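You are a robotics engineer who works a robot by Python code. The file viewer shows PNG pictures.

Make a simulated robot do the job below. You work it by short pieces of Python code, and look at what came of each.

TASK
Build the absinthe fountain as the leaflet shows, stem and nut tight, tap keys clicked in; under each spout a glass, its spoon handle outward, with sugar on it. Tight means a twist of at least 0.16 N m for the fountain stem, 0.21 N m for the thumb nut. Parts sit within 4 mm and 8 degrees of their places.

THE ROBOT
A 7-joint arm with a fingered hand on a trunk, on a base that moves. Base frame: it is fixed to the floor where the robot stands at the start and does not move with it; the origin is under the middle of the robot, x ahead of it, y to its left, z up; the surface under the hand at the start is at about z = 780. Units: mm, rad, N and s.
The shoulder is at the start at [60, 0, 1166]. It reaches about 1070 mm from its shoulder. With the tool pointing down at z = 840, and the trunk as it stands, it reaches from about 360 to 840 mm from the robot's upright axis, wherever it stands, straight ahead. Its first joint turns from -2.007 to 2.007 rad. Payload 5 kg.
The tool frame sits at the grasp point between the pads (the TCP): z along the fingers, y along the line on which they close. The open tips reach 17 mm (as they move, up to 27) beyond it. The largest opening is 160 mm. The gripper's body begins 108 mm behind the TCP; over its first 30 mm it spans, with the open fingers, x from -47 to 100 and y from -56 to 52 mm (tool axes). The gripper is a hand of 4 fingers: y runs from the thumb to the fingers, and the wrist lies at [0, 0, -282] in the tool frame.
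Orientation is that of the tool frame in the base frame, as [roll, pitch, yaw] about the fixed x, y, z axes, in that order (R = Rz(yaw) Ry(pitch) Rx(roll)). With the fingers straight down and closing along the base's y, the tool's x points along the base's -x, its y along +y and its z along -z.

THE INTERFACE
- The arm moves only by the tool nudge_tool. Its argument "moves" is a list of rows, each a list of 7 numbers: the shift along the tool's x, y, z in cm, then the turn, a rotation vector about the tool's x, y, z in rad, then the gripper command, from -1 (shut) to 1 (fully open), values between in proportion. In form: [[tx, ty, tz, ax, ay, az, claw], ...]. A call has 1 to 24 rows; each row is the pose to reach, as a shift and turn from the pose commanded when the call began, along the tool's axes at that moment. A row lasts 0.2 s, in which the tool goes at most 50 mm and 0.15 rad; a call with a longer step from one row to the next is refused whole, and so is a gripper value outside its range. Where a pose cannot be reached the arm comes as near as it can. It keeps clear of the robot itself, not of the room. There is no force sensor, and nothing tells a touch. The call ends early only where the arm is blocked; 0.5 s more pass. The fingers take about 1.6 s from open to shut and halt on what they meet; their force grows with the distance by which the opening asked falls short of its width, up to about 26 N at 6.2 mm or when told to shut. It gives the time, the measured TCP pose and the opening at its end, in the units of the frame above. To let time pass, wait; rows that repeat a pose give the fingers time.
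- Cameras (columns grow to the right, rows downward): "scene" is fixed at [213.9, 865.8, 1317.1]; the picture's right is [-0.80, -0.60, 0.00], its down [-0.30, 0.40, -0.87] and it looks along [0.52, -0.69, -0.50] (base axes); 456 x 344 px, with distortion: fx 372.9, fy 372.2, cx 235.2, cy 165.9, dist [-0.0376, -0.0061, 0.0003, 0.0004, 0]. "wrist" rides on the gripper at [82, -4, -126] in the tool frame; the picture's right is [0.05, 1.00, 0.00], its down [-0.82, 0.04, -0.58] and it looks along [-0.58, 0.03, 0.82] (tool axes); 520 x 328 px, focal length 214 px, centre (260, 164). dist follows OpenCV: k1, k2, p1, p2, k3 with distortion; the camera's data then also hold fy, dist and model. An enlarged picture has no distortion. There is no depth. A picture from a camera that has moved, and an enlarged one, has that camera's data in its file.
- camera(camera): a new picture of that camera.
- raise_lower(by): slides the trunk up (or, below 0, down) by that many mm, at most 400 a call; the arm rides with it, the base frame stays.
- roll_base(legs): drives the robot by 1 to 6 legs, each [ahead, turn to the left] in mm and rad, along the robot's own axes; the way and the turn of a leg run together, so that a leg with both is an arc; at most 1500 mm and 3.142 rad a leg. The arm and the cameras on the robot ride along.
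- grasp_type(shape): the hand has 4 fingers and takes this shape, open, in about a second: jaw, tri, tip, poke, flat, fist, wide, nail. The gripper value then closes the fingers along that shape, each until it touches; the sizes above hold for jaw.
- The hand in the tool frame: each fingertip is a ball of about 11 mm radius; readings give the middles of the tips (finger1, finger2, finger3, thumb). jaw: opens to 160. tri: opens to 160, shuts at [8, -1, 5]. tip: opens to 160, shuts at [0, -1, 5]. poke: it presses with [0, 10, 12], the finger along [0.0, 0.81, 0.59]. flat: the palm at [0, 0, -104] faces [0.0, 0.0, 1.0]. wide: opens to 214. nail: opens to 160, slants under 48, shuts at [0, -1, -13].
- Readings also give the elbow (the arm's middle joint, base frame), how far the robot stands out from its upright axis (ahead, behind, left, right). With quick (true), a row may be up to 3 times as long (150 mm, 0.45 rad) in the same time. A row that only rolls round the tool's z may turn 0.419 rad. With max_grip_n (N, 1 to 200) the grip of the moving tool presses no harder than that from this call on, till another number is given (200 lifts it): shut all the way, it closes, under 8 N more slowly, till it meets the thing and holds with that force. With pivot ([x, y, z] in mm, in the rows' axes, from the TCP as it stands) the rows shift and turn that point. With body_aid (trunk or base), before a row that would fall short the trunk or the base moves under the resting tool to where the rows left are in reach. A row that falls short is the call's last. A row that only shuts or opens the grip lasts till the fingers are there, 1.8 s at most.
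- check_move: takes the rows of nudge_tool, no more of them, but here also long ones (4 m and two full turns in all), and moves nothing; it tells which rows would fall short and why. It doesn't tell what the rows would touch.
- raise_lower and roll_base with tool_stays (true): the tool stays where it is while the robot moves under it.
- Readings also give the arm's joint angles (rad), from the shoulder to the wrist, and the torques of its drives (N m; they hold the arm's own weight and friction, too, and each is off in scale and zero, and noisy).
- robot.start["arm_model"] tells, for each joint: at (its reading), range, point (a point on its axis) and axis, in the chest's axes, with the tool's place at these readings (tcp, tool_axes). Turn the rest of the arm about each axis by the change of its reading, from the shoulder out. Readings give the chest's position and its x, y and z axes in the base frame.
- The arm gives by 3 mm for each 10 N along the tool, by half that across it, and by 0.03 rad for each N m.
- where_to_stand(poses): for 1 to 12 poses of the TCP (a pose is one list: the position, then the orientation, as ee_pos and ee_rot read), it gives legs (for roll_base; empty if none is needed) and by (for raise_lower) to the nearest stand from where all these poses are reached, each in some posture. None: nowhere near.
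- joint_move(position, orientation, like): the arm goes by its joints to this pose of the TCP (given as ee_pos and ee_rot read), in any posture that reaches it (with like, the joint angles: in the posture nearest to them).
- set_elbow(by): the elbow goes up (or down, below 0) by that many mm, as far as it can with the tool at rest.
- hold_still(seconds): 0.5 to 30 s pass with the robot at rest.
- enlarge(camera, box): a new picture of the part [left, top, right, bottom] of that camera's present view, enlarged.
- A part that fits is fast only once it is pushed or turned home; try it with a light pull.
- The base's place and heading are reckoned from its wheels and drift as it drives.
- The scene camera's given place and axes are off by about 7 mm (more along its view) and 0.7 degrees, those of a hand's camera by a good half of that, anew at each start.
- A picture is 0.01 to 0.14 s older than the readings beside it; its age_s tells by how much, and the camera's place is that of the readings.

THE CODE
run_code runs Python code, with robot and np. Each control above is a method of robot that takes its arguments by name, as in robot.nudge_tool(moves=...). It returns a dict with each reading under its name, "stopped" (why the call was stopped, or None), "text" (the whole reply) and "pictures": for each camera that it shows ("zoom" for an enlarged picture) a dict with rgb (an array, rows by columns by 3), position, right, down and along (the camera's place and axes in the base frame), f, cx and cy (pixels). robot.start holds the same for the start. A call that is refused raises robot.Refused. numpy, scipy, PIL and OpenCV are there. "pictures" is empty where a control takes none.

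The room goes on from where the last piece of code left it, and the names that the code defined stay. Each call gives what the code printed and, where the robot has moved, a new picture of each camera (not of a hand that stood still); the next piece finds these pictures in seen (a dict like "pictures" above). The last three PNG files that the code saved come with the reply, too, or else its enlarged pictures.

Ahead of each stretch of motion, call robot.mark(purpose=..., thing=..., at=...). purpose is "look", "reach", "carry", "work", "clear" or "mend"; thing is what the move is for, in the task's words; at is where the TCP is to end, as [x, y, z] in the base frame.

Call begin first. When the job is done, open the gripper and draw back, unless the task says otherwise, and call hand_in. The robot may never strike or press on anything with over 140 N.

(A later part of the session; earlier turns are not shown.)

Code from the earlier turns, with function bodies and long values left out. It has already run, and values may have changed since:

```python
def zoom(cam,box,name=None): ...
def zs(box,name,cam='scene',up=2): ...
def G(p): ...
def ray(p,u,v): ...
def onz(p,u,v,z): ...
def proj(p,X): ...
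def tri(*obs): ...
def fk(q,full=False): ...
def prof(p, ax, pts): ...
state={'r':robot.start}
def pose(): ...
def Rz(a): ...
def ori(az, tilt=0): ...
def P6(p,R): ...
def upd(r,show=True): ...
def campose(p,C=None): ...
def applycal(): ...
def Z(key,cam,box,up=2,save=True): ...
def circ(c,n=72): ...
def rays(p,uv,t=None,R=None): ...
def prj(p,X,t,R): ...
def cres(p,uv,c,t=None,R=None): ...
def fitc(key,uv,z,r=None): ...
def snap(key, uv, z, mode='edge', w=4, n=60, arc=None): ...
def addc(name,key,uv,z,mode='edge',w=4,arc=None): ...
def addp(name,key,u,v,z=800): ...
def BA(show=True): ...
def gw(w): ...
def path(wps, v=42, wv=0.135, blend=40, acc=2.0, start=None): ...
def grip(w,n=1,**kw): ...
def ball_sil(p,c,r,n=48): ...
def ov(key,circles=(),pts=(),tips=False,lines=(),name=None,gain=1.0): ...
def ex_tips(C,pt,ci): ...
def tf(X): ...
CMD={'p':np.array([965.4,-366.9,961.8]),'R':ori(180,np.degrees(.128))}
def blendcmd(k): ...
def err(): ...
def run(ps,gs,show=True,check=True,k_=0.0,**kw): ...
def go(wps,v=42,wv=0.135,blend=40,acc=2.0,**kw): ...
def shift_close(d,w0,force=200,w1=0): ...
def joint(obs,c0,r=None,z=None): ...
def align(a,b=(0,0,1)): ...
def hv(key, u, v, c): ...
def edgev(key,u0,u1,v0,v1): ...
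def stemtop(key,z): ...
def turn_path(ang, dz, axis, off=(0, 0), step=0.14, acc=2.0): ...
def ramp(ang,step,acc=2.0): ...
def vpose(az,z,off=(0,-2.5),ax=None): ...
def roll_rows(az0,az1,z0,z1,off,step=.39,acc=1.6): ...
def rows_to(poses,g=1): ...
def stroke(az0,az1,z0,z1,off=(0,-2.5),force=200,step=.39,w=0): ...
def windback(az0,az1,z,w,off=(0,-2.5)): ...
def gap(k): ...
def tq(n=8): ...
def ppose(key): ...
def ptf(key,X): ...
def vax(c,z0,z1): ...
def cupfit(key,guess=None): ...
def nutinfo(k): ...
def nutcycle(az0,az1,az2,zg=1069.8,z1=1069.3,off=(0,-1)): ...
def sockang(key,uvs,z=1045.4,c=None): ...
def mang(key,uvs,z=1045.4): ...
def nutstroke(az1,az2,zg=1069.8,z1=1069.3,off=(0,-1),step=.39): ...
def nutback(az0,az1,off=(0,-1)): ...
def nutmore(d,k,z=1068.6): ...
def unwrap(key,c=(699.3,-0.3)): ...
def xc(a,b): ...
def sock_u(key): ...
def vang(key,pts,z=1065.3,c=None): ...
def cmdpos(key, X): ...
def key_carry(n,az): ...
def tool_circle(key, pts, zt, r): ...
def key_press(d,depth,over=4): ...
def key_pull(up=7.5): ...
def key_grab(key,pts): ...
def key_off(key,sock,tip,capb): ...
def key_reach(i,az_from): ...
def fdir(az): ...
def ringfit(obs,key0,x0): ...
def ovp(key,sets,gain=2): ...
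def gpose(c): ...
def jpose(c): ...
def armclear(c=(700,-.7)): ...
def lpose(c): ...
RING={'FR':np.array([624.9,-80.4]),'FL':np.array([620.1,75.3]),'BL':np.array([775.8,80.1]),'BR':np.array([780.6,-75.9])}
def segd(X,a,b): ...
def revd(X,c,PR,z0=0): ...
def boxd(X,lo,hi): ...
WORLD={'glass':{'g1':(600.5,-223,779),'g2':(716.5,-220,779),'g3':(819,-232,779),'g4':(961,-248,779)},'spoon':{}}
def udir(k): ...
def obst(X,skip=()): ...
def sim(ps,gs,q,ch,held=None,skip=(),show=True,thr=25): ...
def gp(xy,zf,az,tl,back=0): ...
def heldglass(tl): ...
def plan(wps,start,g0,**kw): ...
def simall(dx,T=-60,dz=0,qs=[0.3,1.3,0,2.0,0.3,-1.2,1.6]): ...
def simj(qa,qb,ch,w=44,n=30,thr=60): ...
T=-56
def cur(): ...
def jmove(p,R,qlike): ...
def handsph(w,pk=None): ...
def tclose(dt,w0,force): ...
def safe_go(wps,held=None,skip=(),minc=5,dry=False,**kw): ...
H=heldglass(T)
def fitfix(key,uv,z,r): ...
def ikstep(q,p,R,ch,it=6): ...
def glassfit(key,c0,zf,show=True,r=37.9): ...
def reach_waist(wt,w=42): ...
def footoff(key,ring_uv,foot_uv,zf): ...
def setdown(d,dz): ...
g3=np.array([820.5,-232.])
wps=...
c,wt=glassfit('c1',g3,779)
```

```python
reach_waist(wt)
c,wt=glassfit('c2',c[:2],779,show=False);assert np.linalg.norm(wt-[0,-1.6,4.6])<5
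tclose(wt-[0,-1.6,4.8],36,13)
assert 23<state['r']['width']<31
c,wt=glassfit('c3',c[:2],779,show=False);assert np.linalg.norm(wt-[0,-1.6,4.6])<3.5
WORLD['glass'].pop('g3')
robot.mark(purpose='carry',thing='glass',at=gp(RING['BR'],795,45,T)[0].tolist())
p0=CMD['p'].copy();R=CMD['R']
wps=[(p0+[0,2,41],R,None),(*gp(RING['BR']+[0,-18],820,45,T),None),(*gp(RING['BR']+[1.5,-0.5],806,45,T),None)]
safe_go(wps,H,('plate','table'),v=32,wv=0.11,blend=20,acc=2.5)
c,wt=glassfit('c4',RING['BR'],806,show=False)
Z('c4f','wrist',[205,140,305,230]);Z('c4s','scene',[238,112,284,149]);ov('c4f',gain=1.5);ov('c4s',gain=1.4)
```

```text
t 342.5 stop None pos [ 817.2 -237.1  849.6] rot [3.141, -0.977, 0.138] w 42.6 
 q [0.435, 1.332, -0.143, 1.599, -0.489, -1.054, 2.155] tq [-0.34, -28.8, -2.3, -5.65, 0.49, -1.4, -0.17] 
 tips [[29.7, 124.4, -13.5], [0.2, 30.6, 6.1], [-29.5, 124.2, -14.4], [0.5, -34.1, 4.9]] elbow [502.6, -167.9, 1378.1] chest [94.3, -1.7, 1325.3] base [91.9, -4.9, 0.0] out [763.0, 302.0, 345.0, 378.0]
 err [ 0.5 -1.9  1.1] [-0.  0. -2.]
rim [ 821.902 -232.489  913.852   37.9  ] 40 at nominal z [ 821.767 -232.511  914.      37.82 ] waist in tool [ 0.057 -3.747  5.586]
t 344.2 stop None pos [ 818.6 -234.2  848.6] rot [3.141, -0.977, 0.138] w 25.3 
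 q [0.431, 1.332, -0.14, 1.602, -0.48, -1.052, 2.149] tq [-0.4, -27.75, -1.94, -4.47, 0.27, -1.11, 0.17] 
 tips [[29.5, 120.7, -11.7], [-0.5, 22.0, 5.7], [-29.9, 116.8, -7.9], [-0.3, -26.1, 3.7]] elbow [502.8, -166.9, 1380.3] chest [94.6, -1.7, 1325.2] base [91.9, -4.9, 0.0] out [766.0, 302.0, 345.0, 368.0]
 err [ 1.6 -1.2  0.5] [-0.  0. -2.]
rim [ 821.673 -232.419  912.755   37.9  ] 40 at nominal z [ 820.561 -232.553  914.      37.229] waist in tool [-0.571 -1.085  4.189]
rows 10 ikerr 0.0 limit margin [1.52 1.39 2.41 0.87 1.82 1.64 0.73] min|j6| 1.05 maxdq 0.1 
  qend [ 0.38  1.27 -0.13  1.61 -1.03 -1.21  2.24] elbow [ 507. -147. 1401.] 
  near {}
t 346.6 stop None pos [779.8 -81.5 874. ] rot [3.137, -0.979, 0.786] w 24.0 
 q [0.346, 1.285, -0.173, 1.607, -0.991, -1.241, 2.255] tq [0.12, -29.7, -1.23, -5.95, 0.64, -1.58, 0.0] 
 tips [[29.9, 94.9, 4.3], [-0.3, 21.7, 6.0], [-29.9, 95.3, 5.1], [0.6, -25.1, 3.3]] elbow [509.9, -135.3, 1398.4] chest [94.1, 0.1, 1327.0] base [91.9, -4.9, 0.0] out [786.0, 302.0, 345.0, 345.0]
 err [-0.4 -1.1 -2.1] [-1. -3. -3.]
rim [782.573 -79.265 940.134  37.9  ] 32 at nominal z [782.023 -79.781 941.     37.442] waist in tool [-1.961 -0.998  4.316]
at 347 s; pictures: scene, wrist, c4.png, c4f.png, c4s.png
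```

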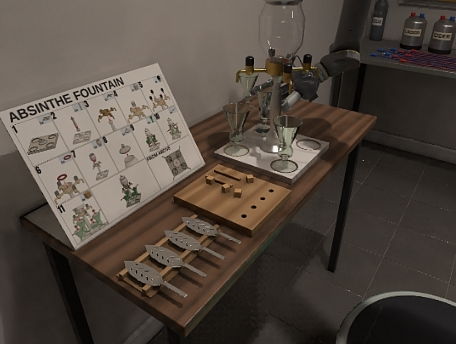

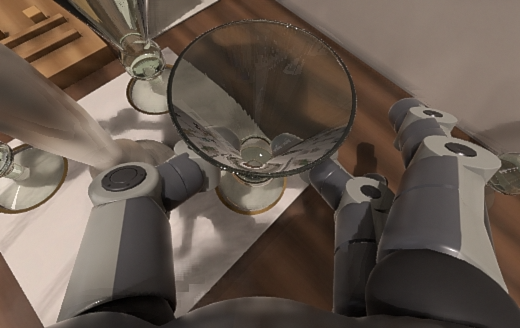

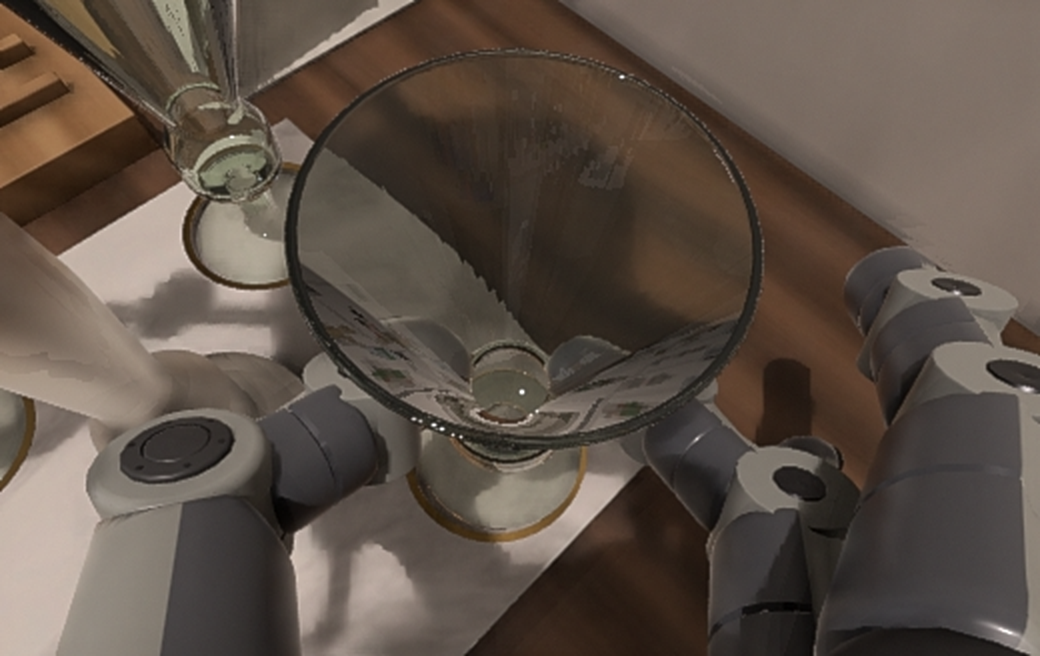

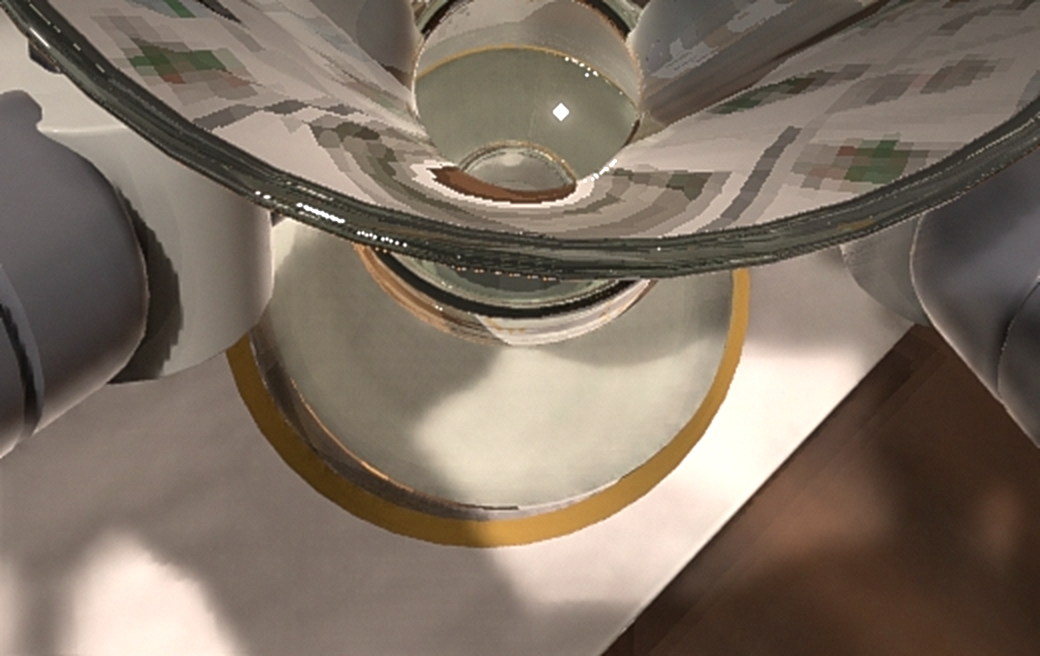

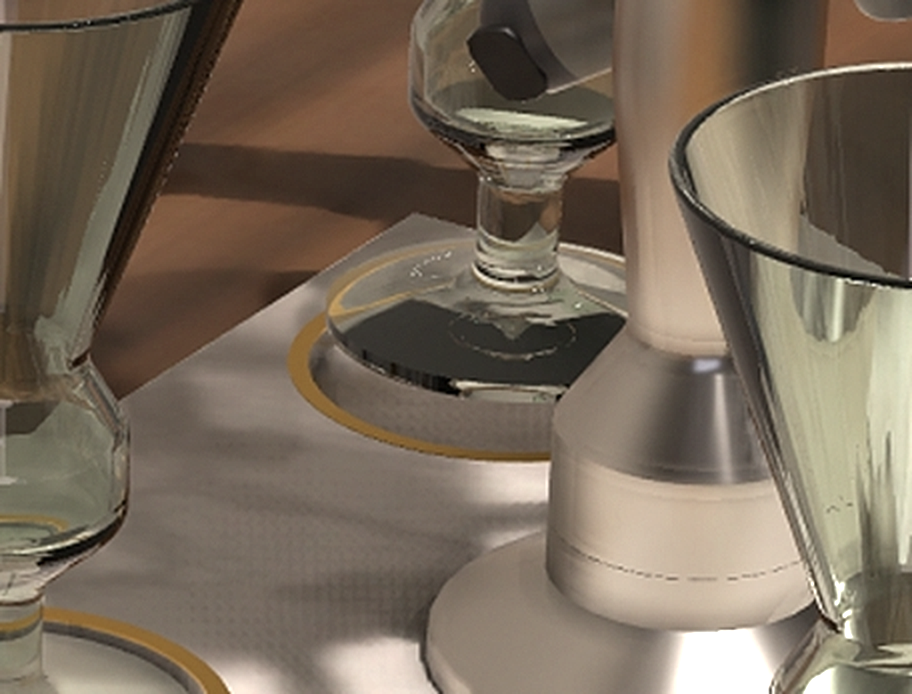

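```python
d=footoff('c4f',[(227,350),(265,440),(360,520),(485,547),(620,512),(715,415),(748,300)],[(272,310),(298,395),(380,475),(500,508),(590,494),(690,420),(735,320)],805.5)
print(fitfix('c4s',[(288,360),(330,418),(420,452),(540,461)],799,37.5),fitfix('c4s',[(326,320),(360,365),(430,392),(520,402)],805.5,32))
```

```text
ring [781.359 -75.879 799.     37.5  ] foot [782.237 -78.687 807.5    32.2  ] move [-0.878  2.808]
[779.851 -75.64  799.     37.5  ] [781.326 -79.314 805.5    32.   ]
at 347 s; pictures: none, as the robot has not moved
```

```python
setdown([-1.0,2.8],-11.0)
Z('c5f','wrist',[205,140,305,230]);Z('c5s','scene',[238,112,284,149]);ov('c5f',gain=1.5);ov('c5s',gain=1.4)
```

```text
t 347.8 stop None pos [780.6 -76.8 866.7] rot [3.138, -0.979, 0.784] w 24.0 
 q [0.346, 1.307, -0.166, 1.593, -0.984, -1.236, 2.243] tq [0.3, -28.56, -0.06, -6.05, 0.67, -1.38, 0.03] 
 tips [[29.9, 94.9, 4.3], [-0.3, 21.7, 6.0], [-29.9, 95.3, 5.1], [0.6, -25.1, 3.3]] elbow [510.4, -138.8, 1388.2] chest [94.0, 0.0, 1327.0] base [91.9, -4.9, 0.0] out [785.0, 302.0, 345.0, 345.0]
 err [1.4 0.8 1.6] [-0. -3. -4.]
at 348 s; pictures: scene, wrist, c5f.png, c5s.png
```

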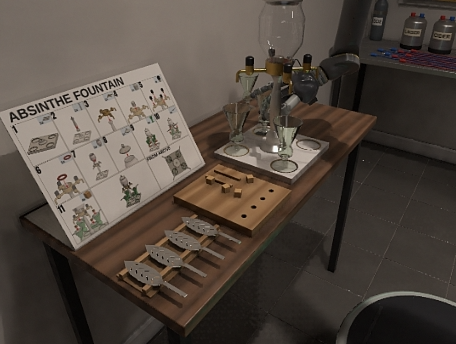

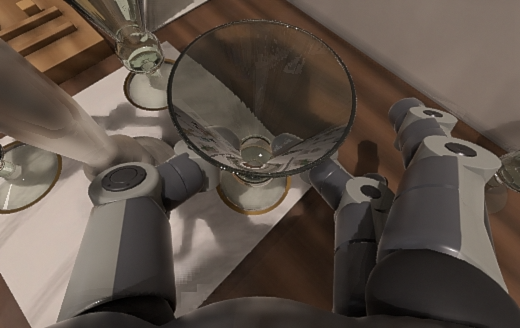

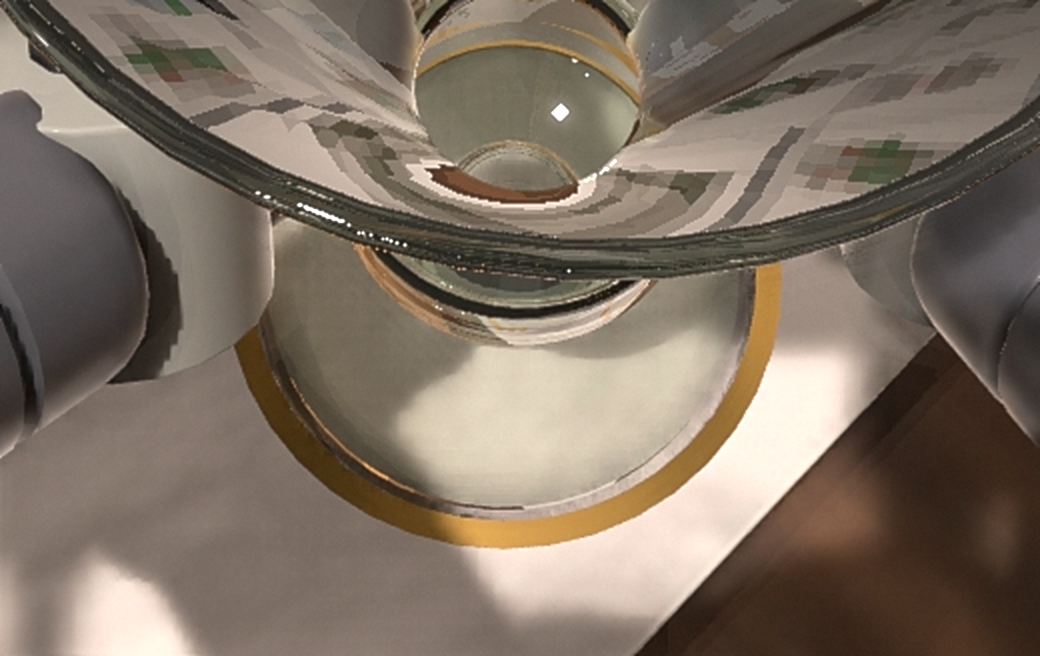

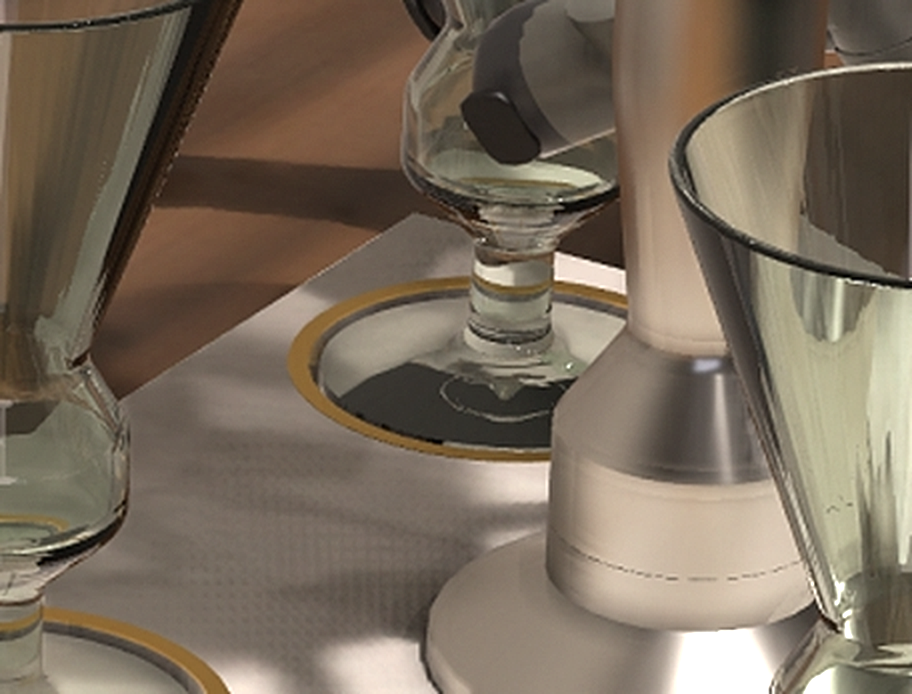

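```python
run([(CMD['p']+[0,0,-1.5],CMD['R'])],[-1])
robot.mark(purpose='clear',thing='glass',at=gp(RING['BR']+[-58,-58],808,45,T)[0].tolist())
grip(56,max_grip_n=200)
WORLD['glass']['BR']=(*RING['BR'],795)
Z('c6s','scene',[238,112,284,149]);ov('c6s',gain=1.4)
c,wt=glassfit('c6',RING['BR'],795)
g4=np.array([962.5,-247.5])
wps=[(*gp(RING['BR']+[-58,-60],808,45,T),None),(*gp([790,-235],815,20,T),None),(*gp(g4,783,8,T,75),60)]
safe_go(wps,dry=True,v=42,wv=0.13,blend=35)
```

```text
t 348.4 stop None pos [779.9 -77.3 863.9] rot [3.135, -0.974, 0.786] w 24.0 
 q [0.333, 1.302, -0.18, 1.597, -0.972, -1.248, 2.25] tq [0.48, -28.89, -1.7, -5.33, 0.71, -1.37, -0.02] 
 tips [[29.9, 94.9, 4.3], [-0.3, 21.7, 6.0], [-29.9, 95.3, 5.1], [0.6, -25.1, 3.3]] elbow [512.2, -132.3, 1387.8] chest [94.1, -0.9, 1324.2] base [91.9, -4.9, 0.0] out [786.0, 302.0, 345.0, 345.0]
 err [0.7 0.3 0.3] [-5. -0. -5.]
t 350.1 stop None pos [779.9 -77.6 863.8] rot [3.137, -0.978, 0.784] w 54.9 
 q [0.335, 1.304, -0.18, 1.597, -0.972, -1.248, 2.251] tq [-0.41, -27.99, -1.52, -4.98, 0.46, -1.15, 0.1] 
 tips [[29.9, 123.6, -14.0], [0.1, 38.1, 6.0], [-30.0, 125.0, -14.9], [0.2, -39.0, 3.5]] elbow [512.2, -132.3, 1387.8] chest [93.8, -1.2, 1324.5] base [91.9, -4.9, 0.0] out [793.0, 302.0, 345.0, 345.0]
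rim [781.759 -75.204 928.54   37.9  ] 41 at nominal z [780.834 -76.096 930.     37.128] waist in tool [-1.391 -1.827  4.875]
rows 10 ikerr 0.0 limit margin [1.44 1.4  2.35 0.9  1.84 1.54 0.69] min|j6| 0.85 maxdq 0.1 
  qend [ 0.43  1.3  -0.12  1.4  -0.7  -0.85  2.31] elbow [ 501. -165. 1389.] 
  near {'BR/hand': (11, 0), 'fountain/hand': (23, 0)}
every row is in reach
fingertips at the last pose, as now bent (base frame): [[919.0, -380.0, 928.0], [907.0, -295.0, 892.0], [885.0, -385.0, 879.0], [895.0, -218.0, 893.0]]
at 350 s; pictures: scene, wrist, c6s.png, c6.png
```

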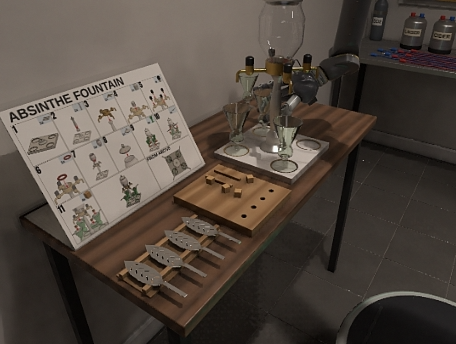

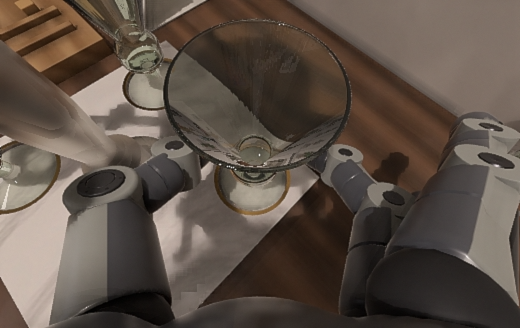

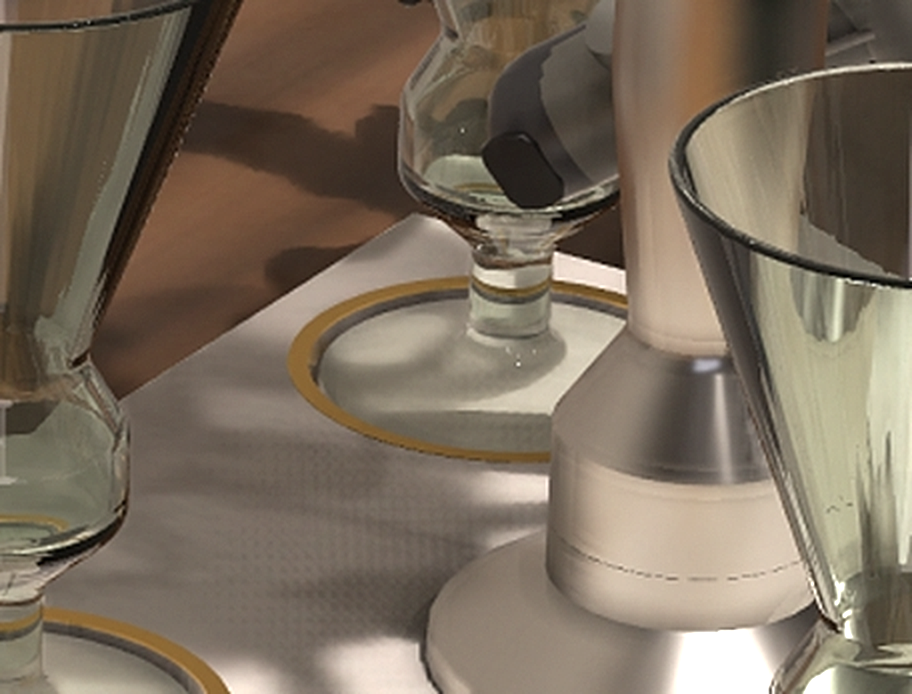

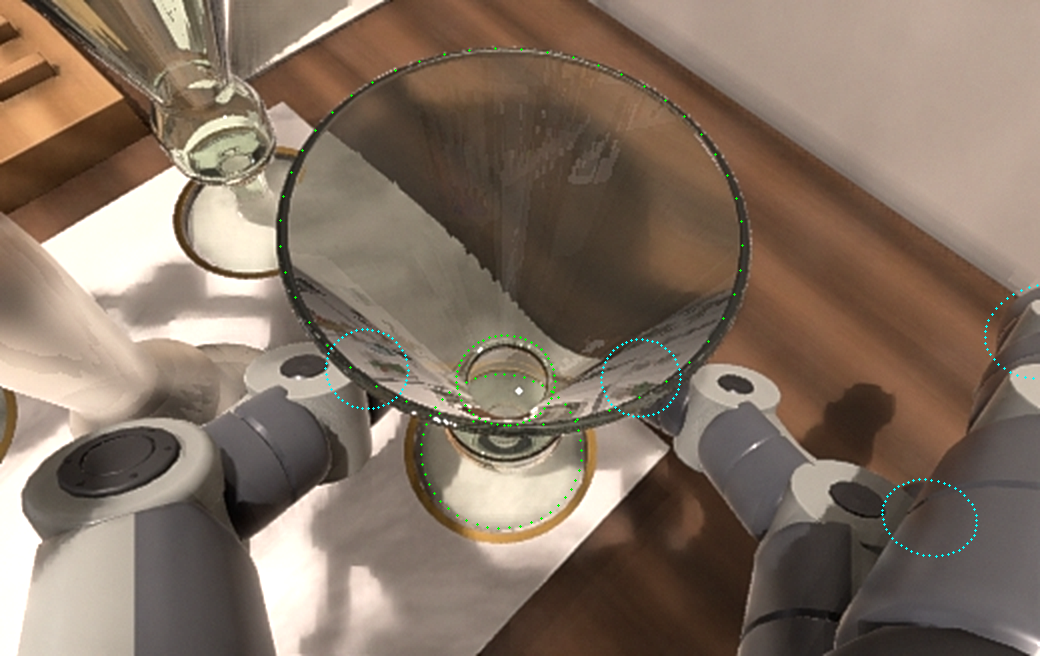

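```python
robot.mark(purpose='reach',thing='glass',at=gp(g4,779,8,T)[0].tolist())
safe_go(wps,v=42,wv=0.13,blend=35)
c,wt=glassfit('d1',g4,779)
```

```text
rows 10 ikerr 0.0 limit margin [1.44 1.4  2.35 0.9  1.84 1.54 0.69] min|j6| 0.85 maxdq 0.1 
  qend [ 0.43  1.3  -0.12  1.4  -0.7  -0.85  2.31] elbow [ 501. -165. 1389.] 
  near {'BR/hand': (11, 0), 'fountain/hand': (23, 0)}
t 352.6 stop None pos [ 895.7 -259.1  896.5] rot [-3.13, -0.978, 0.134] w 59.3 
 q [0.396, 1.314, -0.175, 1.393, -0.677, -0.89, 2.363] tq [0.05, -31.35, -1.47, -8.5, 0.64, -0.98, 0.07] 
 tips [[30.2, 124.7, -13.7], [0.4, 40.0, 5.0], [-30.0, 125.0, -14.9], [0.2, -41.6, 5.1]] elbow [502.9, -155.4, 1388.2] chest [93.0, -0.7, 1328.1] base [91.9, -4.9, 0.0] out [841.0, 302.0, 345.0, 401.0]
 err [-1.3 -0.9  1.5] [7. 0. 4.]
rim [ 962.826 -247.188  914.623   37.9  ] 46 at nominal z [ 963.498 -247.086  914.      38.102] waist in tool [-3.189 -2.459 84.004]
at 353 s; pictures: scene, wrist, d1.png
```

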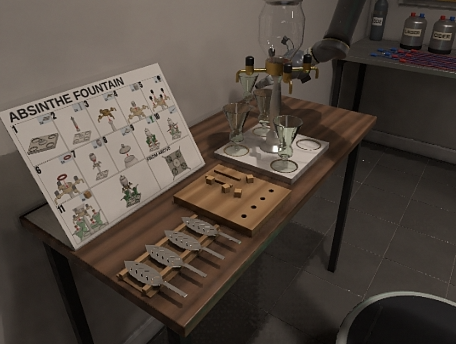

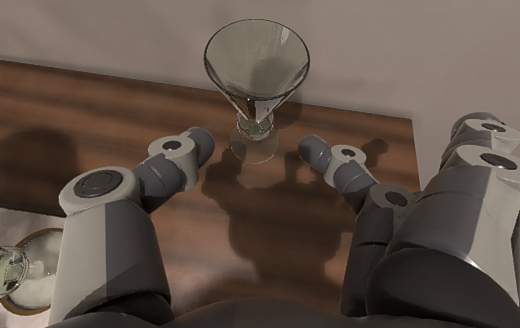

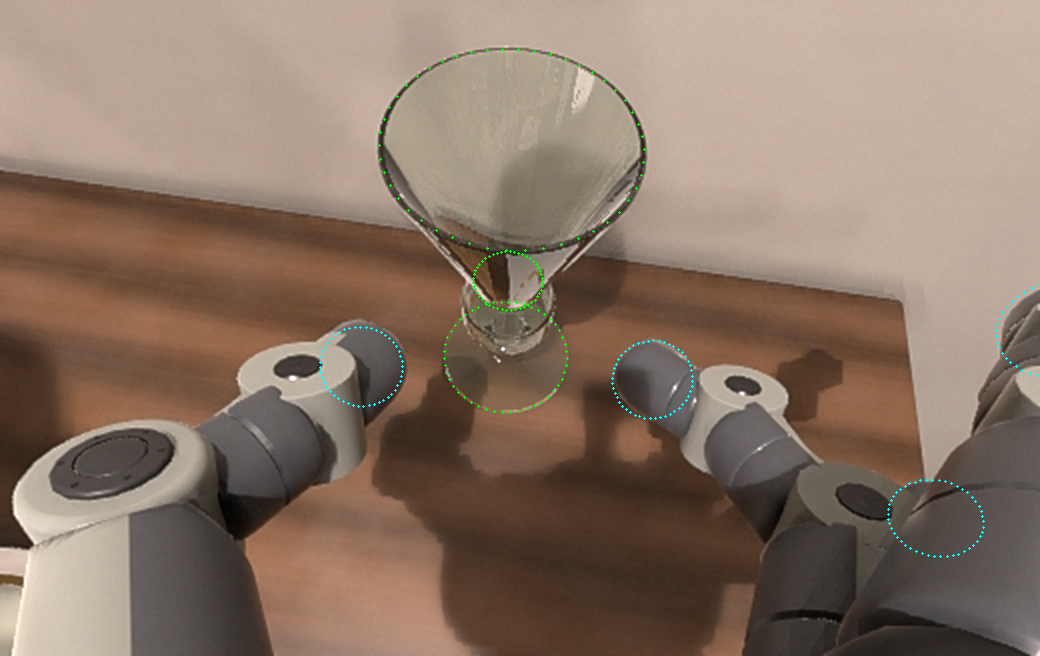

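```python
reach_waist(wt)
c,wt=glassfit('d2',c[:2],779,show=False);assert np.linalg.norm(wt-[0,-1.6,4.6])<5
tclose(wt-[0,-1.6,4.8],36,13)
assert 23<state['r']['width']<31
c,wt=glassfit('d3',c[:2],779,show=False);assert np.linalg.norm(wt-[0,-1.6,4.6])<3.5
WORLD['glass'].pop('g4')
robot.mark(purpose='carry',thing='glass',at=gp(RING['FR'],795,45,T)[0].tolist())
p0=CMD['p'].copy();R=CMD['R']
wps=[(p0+[-4,0,40],R,None),(*gp([725,-205],820,30,T),None),(*gp(RING['FR']+[6,-14],819,45,T),None),(*gp(RING['FR']+[1.2,0.3],806,45,T),None)]
safe_go(wps,H,('plate','table'),v=32,wv=0.11,blend=25,acc=2.5)
c,wt=glassfit('d4',RING['FR'],806,show=False)
Z('d4f','wrist',[205,140,305,230]);Z('d4s','scene',[288,122,334,159]);ov('d4f',gain=1.5);ov('d4s',gain=1.3)
```

```text
t 354.0 stop None pos [ 959.9 -248.8  848. ] rot [-3.131, -0.978, 0.136] w 43.0 
 q [0.353, 1.513, -0.185, 1.047, -0.771, -0.757, 2.496] tq [-0.53, -32.19, -1.82, -10.12, 0.6, -0.92, -0.01] 
 tips [[30.3, 118.4, -8.9], [0.0, 31.3, 6.3], [-30.0, 125.0, -14.9], [-0.2, -33.7, 4.3]] elbow [514.4, -143.5, 1310.1] chest [93.7, -0.9, 1324.2] base [91.9, -4.9, 0.0] out [910.0, 302.0, 345.0, 391.0]
 err [-0.4 -0.3 -0. ] [6. 0. 5.]
rim [ 963.176 -247.094  914.259   37.9  ] 36 at nominal z [ 963.407 -247.062  914.      38.039] waist in tool [-0.596 -1.366  4.287]
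t 355.6 stop None pos [ 960.  -248.7  847.6] rot [-3.135, -0.979, 0.135] w 24.4 
 q [0.353, 1.515, -0.185, 1.045, -0.768, -0.757, 2.492] tq [-0.57, -30.71, -1.3, -8.85, 0.5, -0.67, 0.0] 
 tips [[30.4, 116.8, -7.8], [0.3, 22.9, 4.9], [-30.7, 110.2, -2.7], [0.1, -24.9, 4.0]] elbow [516.4, -142.6, 1306.3] chest [93.7, -0.9, 1324.2] base [91.9, -4.9, 0.0] out [910.0, 302.0, 345.0, 378.0]
 err [ 0.5  0.1 -0.2] [ 4. -1.  1.]
rim [ 963.319 -246.949  914.382   37.9  ] 34 at nominal z [ 963.663 -246.903  914.      38.107] waist in tool [-0.249 -1.366  4.001]
rows 16 ikerr 0.0 limit margin [1.39 1.21 2.38 0.57 1.86 1.53 0.52] min|j6| 0.76 maxdq 0.13 
  qend [ 0.53  1.21 -0.15  2.   -0.98 -1.33  1.91] elbow [ 475. -195. 1425.] 
  near {'wall/hand': (19, 0), 'wall/held': (24, 0)}
t 359.2 stop None pos [623.5 -85.1 878.4] rot [3.138, -0.977, 0.787] w 22.8 
 q [0.463, 1.216, -0.215, 2.004, -0.915, -1.407, 1.951] tq [-0.38, -24.82, -1.2, -1.69, -0.12, -1.79, 0.09] 
 tips [[29.4, 95.5, 4.0], [0.1, 20.8, 6.5], [-30.0, 105.3, 1.5], [-0.2, -24.0, 4.1]] elbow [486.6, -177.6, 1421.5] chest [93.6, -1.3, 1325.8] base [91.9, -4.9, 0.0] out [628.0, 302.0, 345.0, 345.0]
 err [-0.7 -1.   2.3] [-2. -1. -1.]
rim [624.804 -84.369 943.413  37.9  ] 29 at nominal z [626.372 -82.962 941.     39.182] waist in tool [-1.893  0.55   3.855]
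at 359 s; pictures: scene, wrist, d4.png, d4f.png, d4s.png
```

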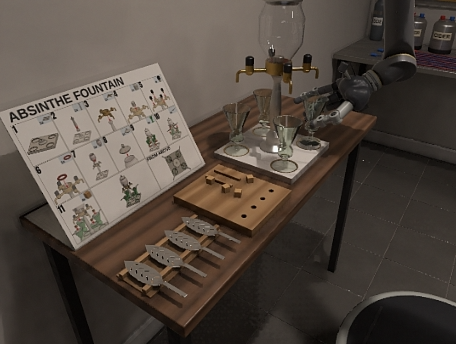

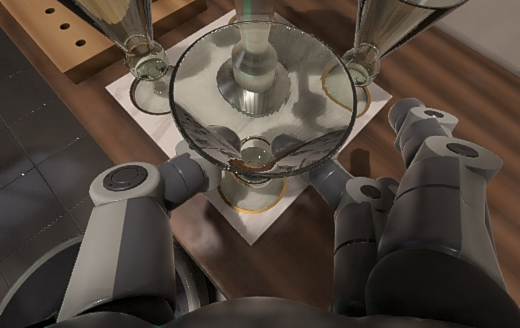

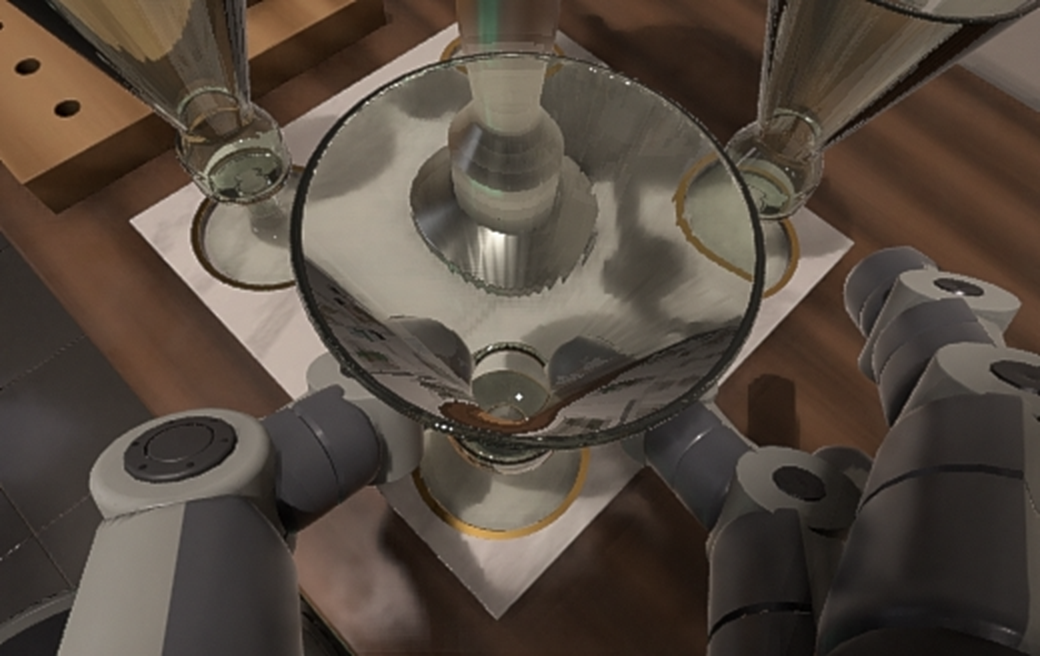

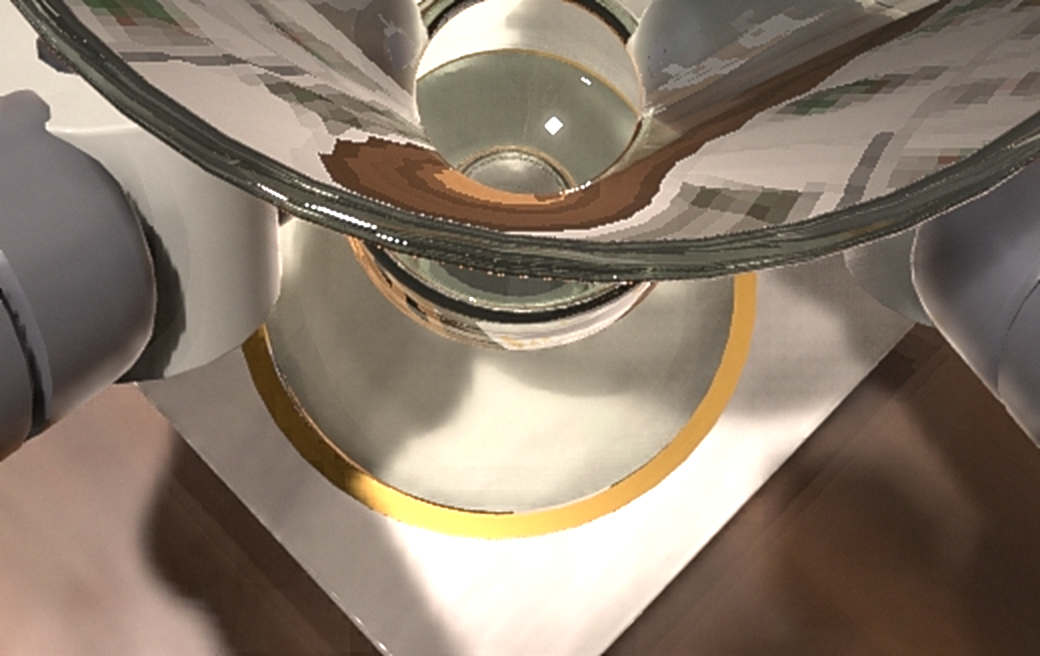

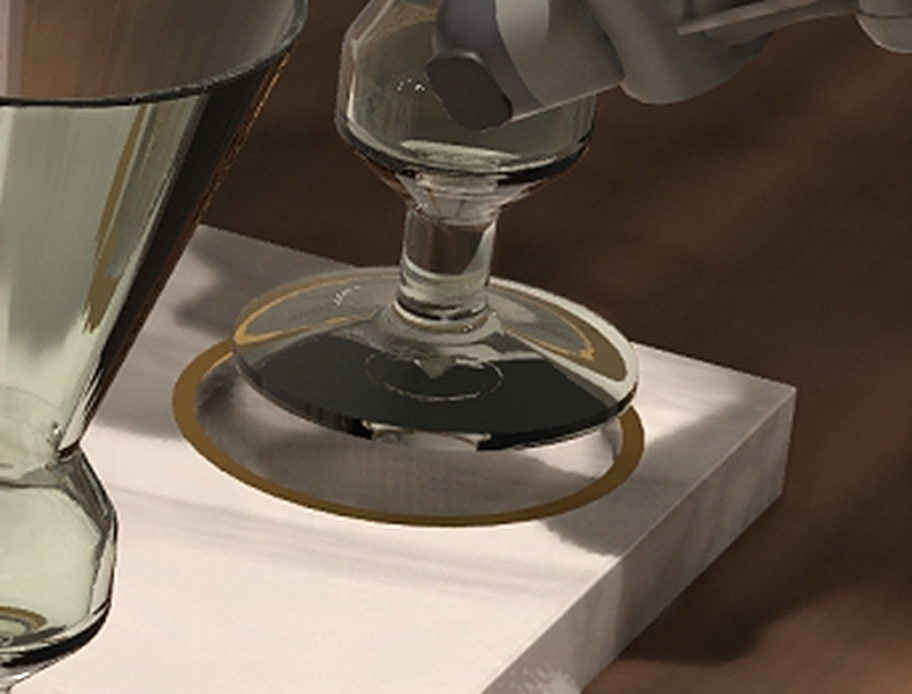

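```python
d=footoff('d4f',[(243,350),(278,435),(370,508),(495,539),(620,512),(720,415),(756,300)],[(268,335),(300,412),(385,483),(500,513),(610,487),(695,410),(733,320)],808.4)
for z in(807.5,808.5): print(fitfix('d4s',[(173,402),(644,435),(420,527),(250,487),(560,513)],799,37.5),fitfix('d4s',[(232,345),(639,385),(450,451),(300,418),(560,439)],z,32))
```

```text
ring [624.998 -79.574 799.     37.5  ] foot [622.777 -82.325 810.4    32.2  ] move [2.222 2.751]
[623.977 -79.98  799.     37.5  ] [623.044 -85.588 807.5    32.   ]
[623.977 -79.98  799.     37.5  ] [622.206 -83.781 808.5    32.   ]
at 359 s; pictures: none, as the robot has not moved
```

```python
setdown([2.0,2.7],-13.3)
Z('d5f','wrist',[205,140,305,230]);Z('d5s','scene',[288,122,334,159]);ov('d5f',gain=1.3);ov('d5s',gain=1.3)
```

```text
t 360.3 stop None pos [626.1 -80.6 864.4] rot [3.133, -0.979, 0.791] w 22.7 
 q [0.463, 1.253, -0.199, 1.972, -0.902, -1.4, 1.937] tq [0.52, -22.5, -2.38, -1.28, 0.39, -0.42, 0.11] 
 tips [[29.4, 95.5, 4.0], [0.1, 20.8, 6.5], [-30.0, 105.3, 1.5], [-0.2, -24.0, 4.1]] elbow [488.2, -176.4, 1408.6] chest [93.4, -0.7, 1325.2] base [91.9, -4.9, 0.0] out [632.0, 302.0, 345.0, 345.0]
 err [-0.1  0.8  1.6] [-2. -5. -2.]
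at 360 s; pictures: scene, wrist, d5f.png, d5s.png
```

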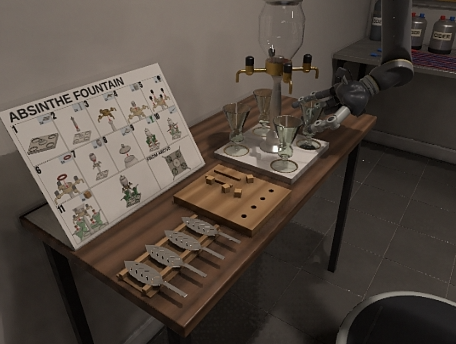

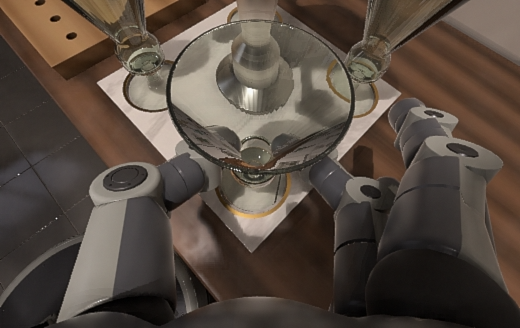

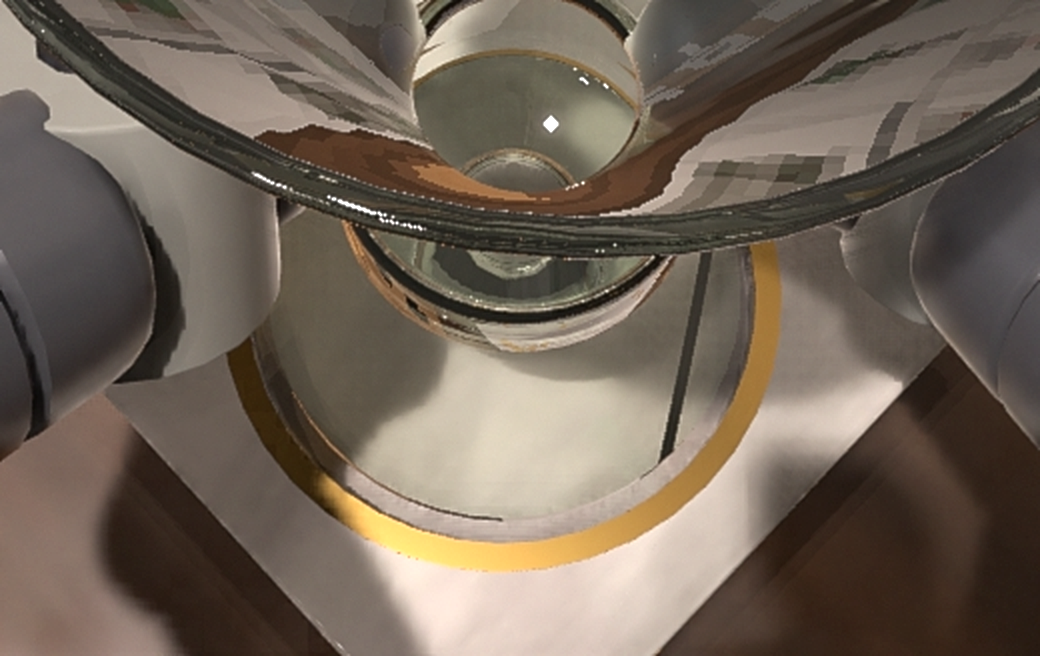

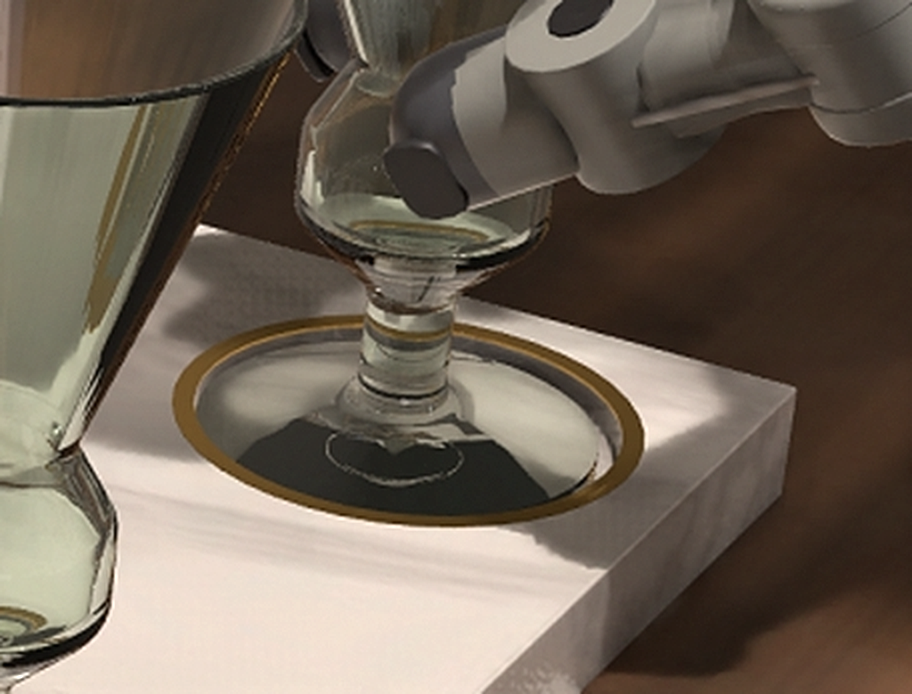

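```python
robot.mark(purpose='clear',thing='glass',at=gp(RING['FR']+[-70,-70],815,45,T)[0].tolist())
grip(56,max_grip_n=200)
WORLD['glass']['FR']=(*RING['FR'],795)
c,wt=glassfit('d6',RING['FR'],795,show=False)
Z('s1','scene',[170,205,250,265]);Z('s2','scene',[115,245,195,305]);Z('s0','scene',[205,75,345,190]);ov('s1',gain=1.6);ov('s2',gain=1.6);ov('s0',gain=1.4)
```

```text
t 362.0 stop None pos [626.4 -82.1 863.6] rot [3.137, -0.98, 0.785] w 55.5 
 q [0.463, 1.253, -0.201, 1.97, -0.904, -1.396, 1.939] tq [-0.01, -23.81, -0.97, -1.32, 0.03, -1.37, 0.01] 
 tips [[30.1, 124.9, -14.3], [0.1, 37.4, 6.1], [-29.8, 124.4, -14.0], [0.4, -40.5, 3.9]] elbow [488.2, -176.4, 1408.6] chest [93.9, -0.9, 1325.0] base [91.9, -4.9, 0.0] out [639.0, 302.0, 345.0, 345.0]
rim [626.666 -79.048 927.954  37.9  ] 42 at nominal z [625.359 -80.338 930.     36.797] waist in tool [-0.383 -2.538  4.105]
at 362 s; pictures: scene, wrist, s1.png, s2.png, s0.png
```

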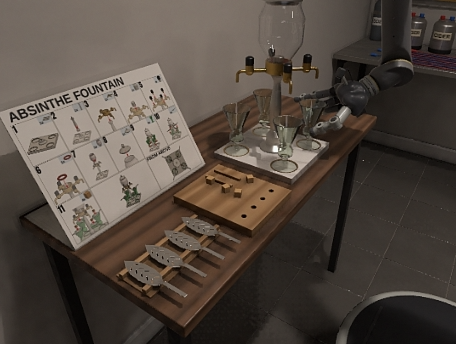

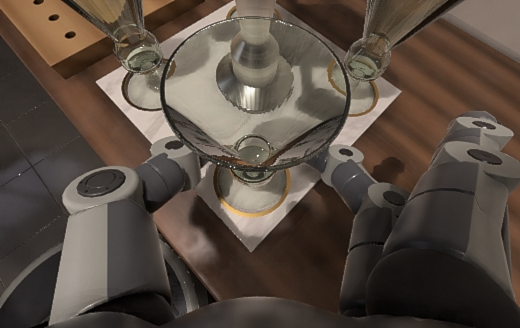

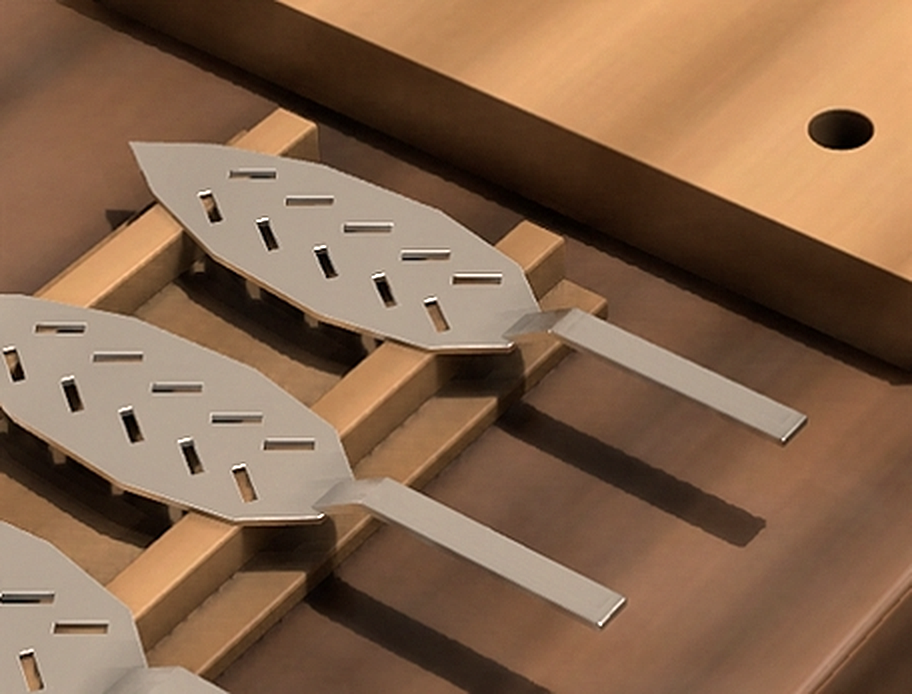

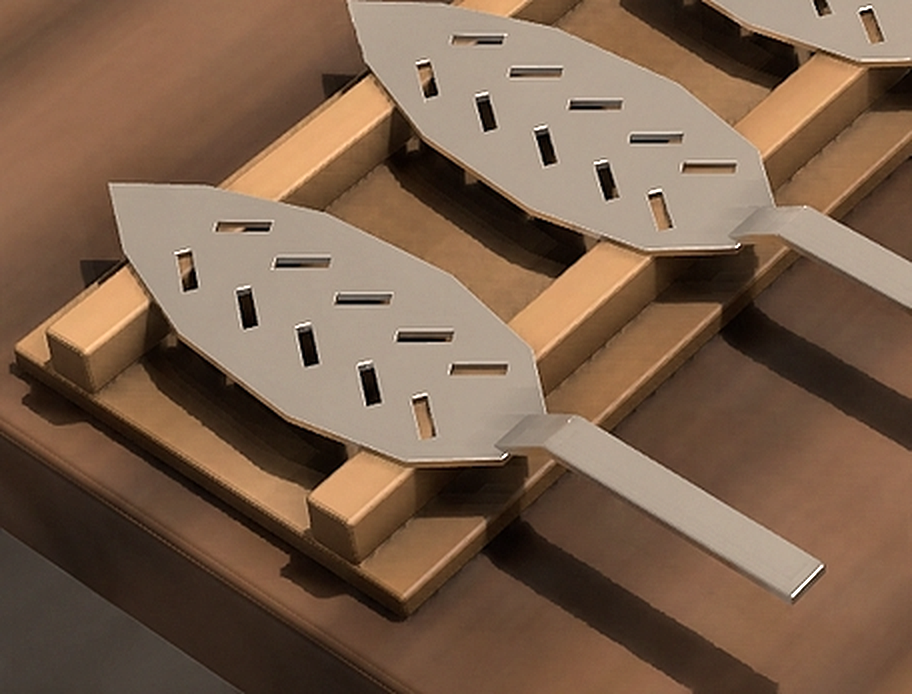

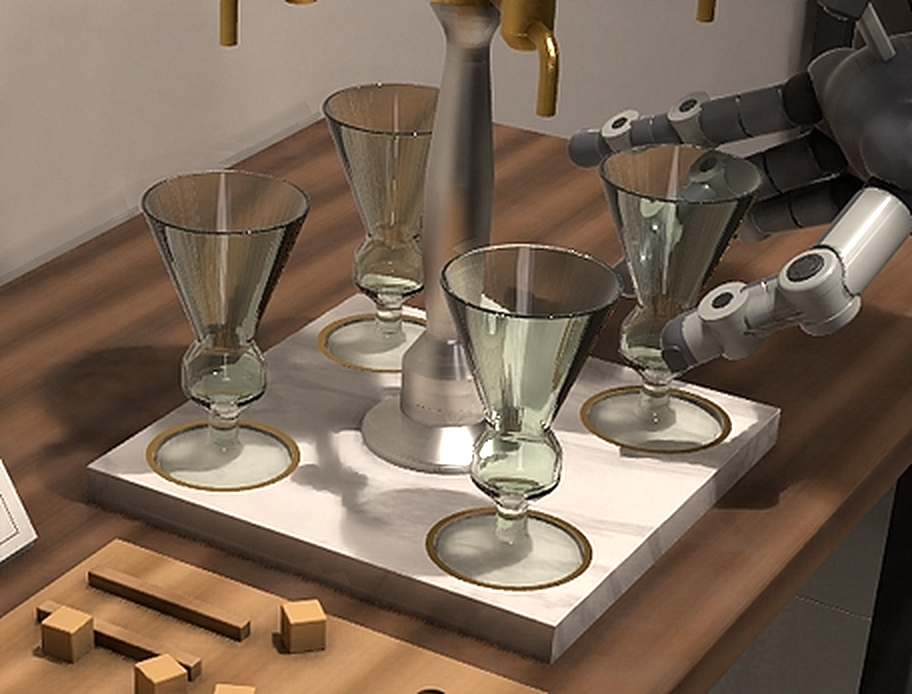

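```python
print(tri(('sp1',206,338),('s1',131,143)),tri(('sp1',830,246),('s2',349,1)))
zl=795.0
X,_=tri(('sp1',206,338),('s1',131,143));zl=X[2]
def spoon_scene(key,tip,bl,br,hs,he):
    t=onz(key,*tip,zl);b=(onz(key,*bl,zl)+onz(key,*br,zl))/2;u=(b-t)/np.linalg.norm(b-t);n=np.array([-u[1],u[0],0]);out=[]
    for uv in(hs,he):
        o,d=ray(key,*uv);s=((t-o)@n)/(d@n);out.append(o+d*s)
    print('tip',t.round(1),'base',b.round(1),'az',np.degrees(np.arctan2(u[1],u[0])).round(1),'handle',[x.round(1) for x in out],'s',[((x-t)@u).round(1) for x in out],'leaf',np.linalg.norm(b-t).round(1))
spoon_scene('s1',(131,143),(512,343),(541,313),(565,319),(794,429))
spoon_scene('s2',(109,184),(505,455),(548,414),(558,431),(808,581))
print('handle width',np.linalg.norm(onz('s2',791,596,zl+6)-onz('s2',824,564,zl+6)))
def cube(key,uv,z):
    X=np.array([onz(key,u,v,z) for u,v in uv]);c=X.mean(0);e=np.roll(X,-1,0)-X;a=np.angle(np.mean(np.exp(4j*np.arctan2(e[:,1],e[:,0]))))/4
    print(c.round(1),'sides',np.linalg.norm(e,axis=1).round(1),'yaw',np.degrees(a).round(1));return c,np.degrees(a)
print(tri(('cub1',690,330),('gs0',619,313)) ,tri(('cub1',603,310),('gs0',681,285)))
for uv in([(180,126),(283,182),(273,260),(174,203)],[(603,222),(692,246),(690,330),(603,310)],[(668,508),(738,497),(762,559),(694,570)]): cube('cub1',uv,817.3)
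for uv in([(433,226),(476,190),(537,205),(496,243)],[(619,313),(681,285),(723,318),(661,346)],[(784,346),(860,350),(852,395),(771,391)]): cube('gs0',uv,817.3)
```

```text
(array([692.6, 400.2, 794.2]), [0.8, 0.8]) (array([689.5, 508.4, 794.4]), [0.8, 0.8])
tip [691.7 400.1 794.2] base [596.4 396.7 794.2] az -178.0 handle [array([587.6, 396.4, 800.6]), array([537.9, 394.7, 799.7])] s [np.float64(104.2), np.float64(153.9)] leaf 95.4
tip [687.1 562.6 794.2] base [591.4 559.1 794.2] az -177.9 handle [array([584. , 558.8, 799.5]), array([533.2, 556.9, 799.3])] s [np.float64(103.2), np.float64(154.0)] leaf 95.8
handle width 7.296977697927045
(array([681.3, 270.4, 812.6]), [0.7, 0.7]) (array([675.9, 256. , 814. ]), [0.1, 0.1])
[649.2 199.7 817.3] sides [15.7 15.2 15.8 14.1] yaw -40.5
[670.9 268.4 817.3] sides [15.6 15.3 16.1 15.8] yaw -21.5
[723.4 263.  817.3] sides [16.  15.2 16.3 15.4] yaw 2.2
[720.7 263.2 817.3] sides [16.1 14.1 16.5 14.7] yaw 9.5
[667.6 269.9 817.3] sides [15.9 14.7 15.7 14.5] yaw -15.7
[633.1 268.4 817.3] sides [15.  15.7 15.7 15.8] yaw 29.9
at 362 s; pictures: none, as the robot has not moved
```

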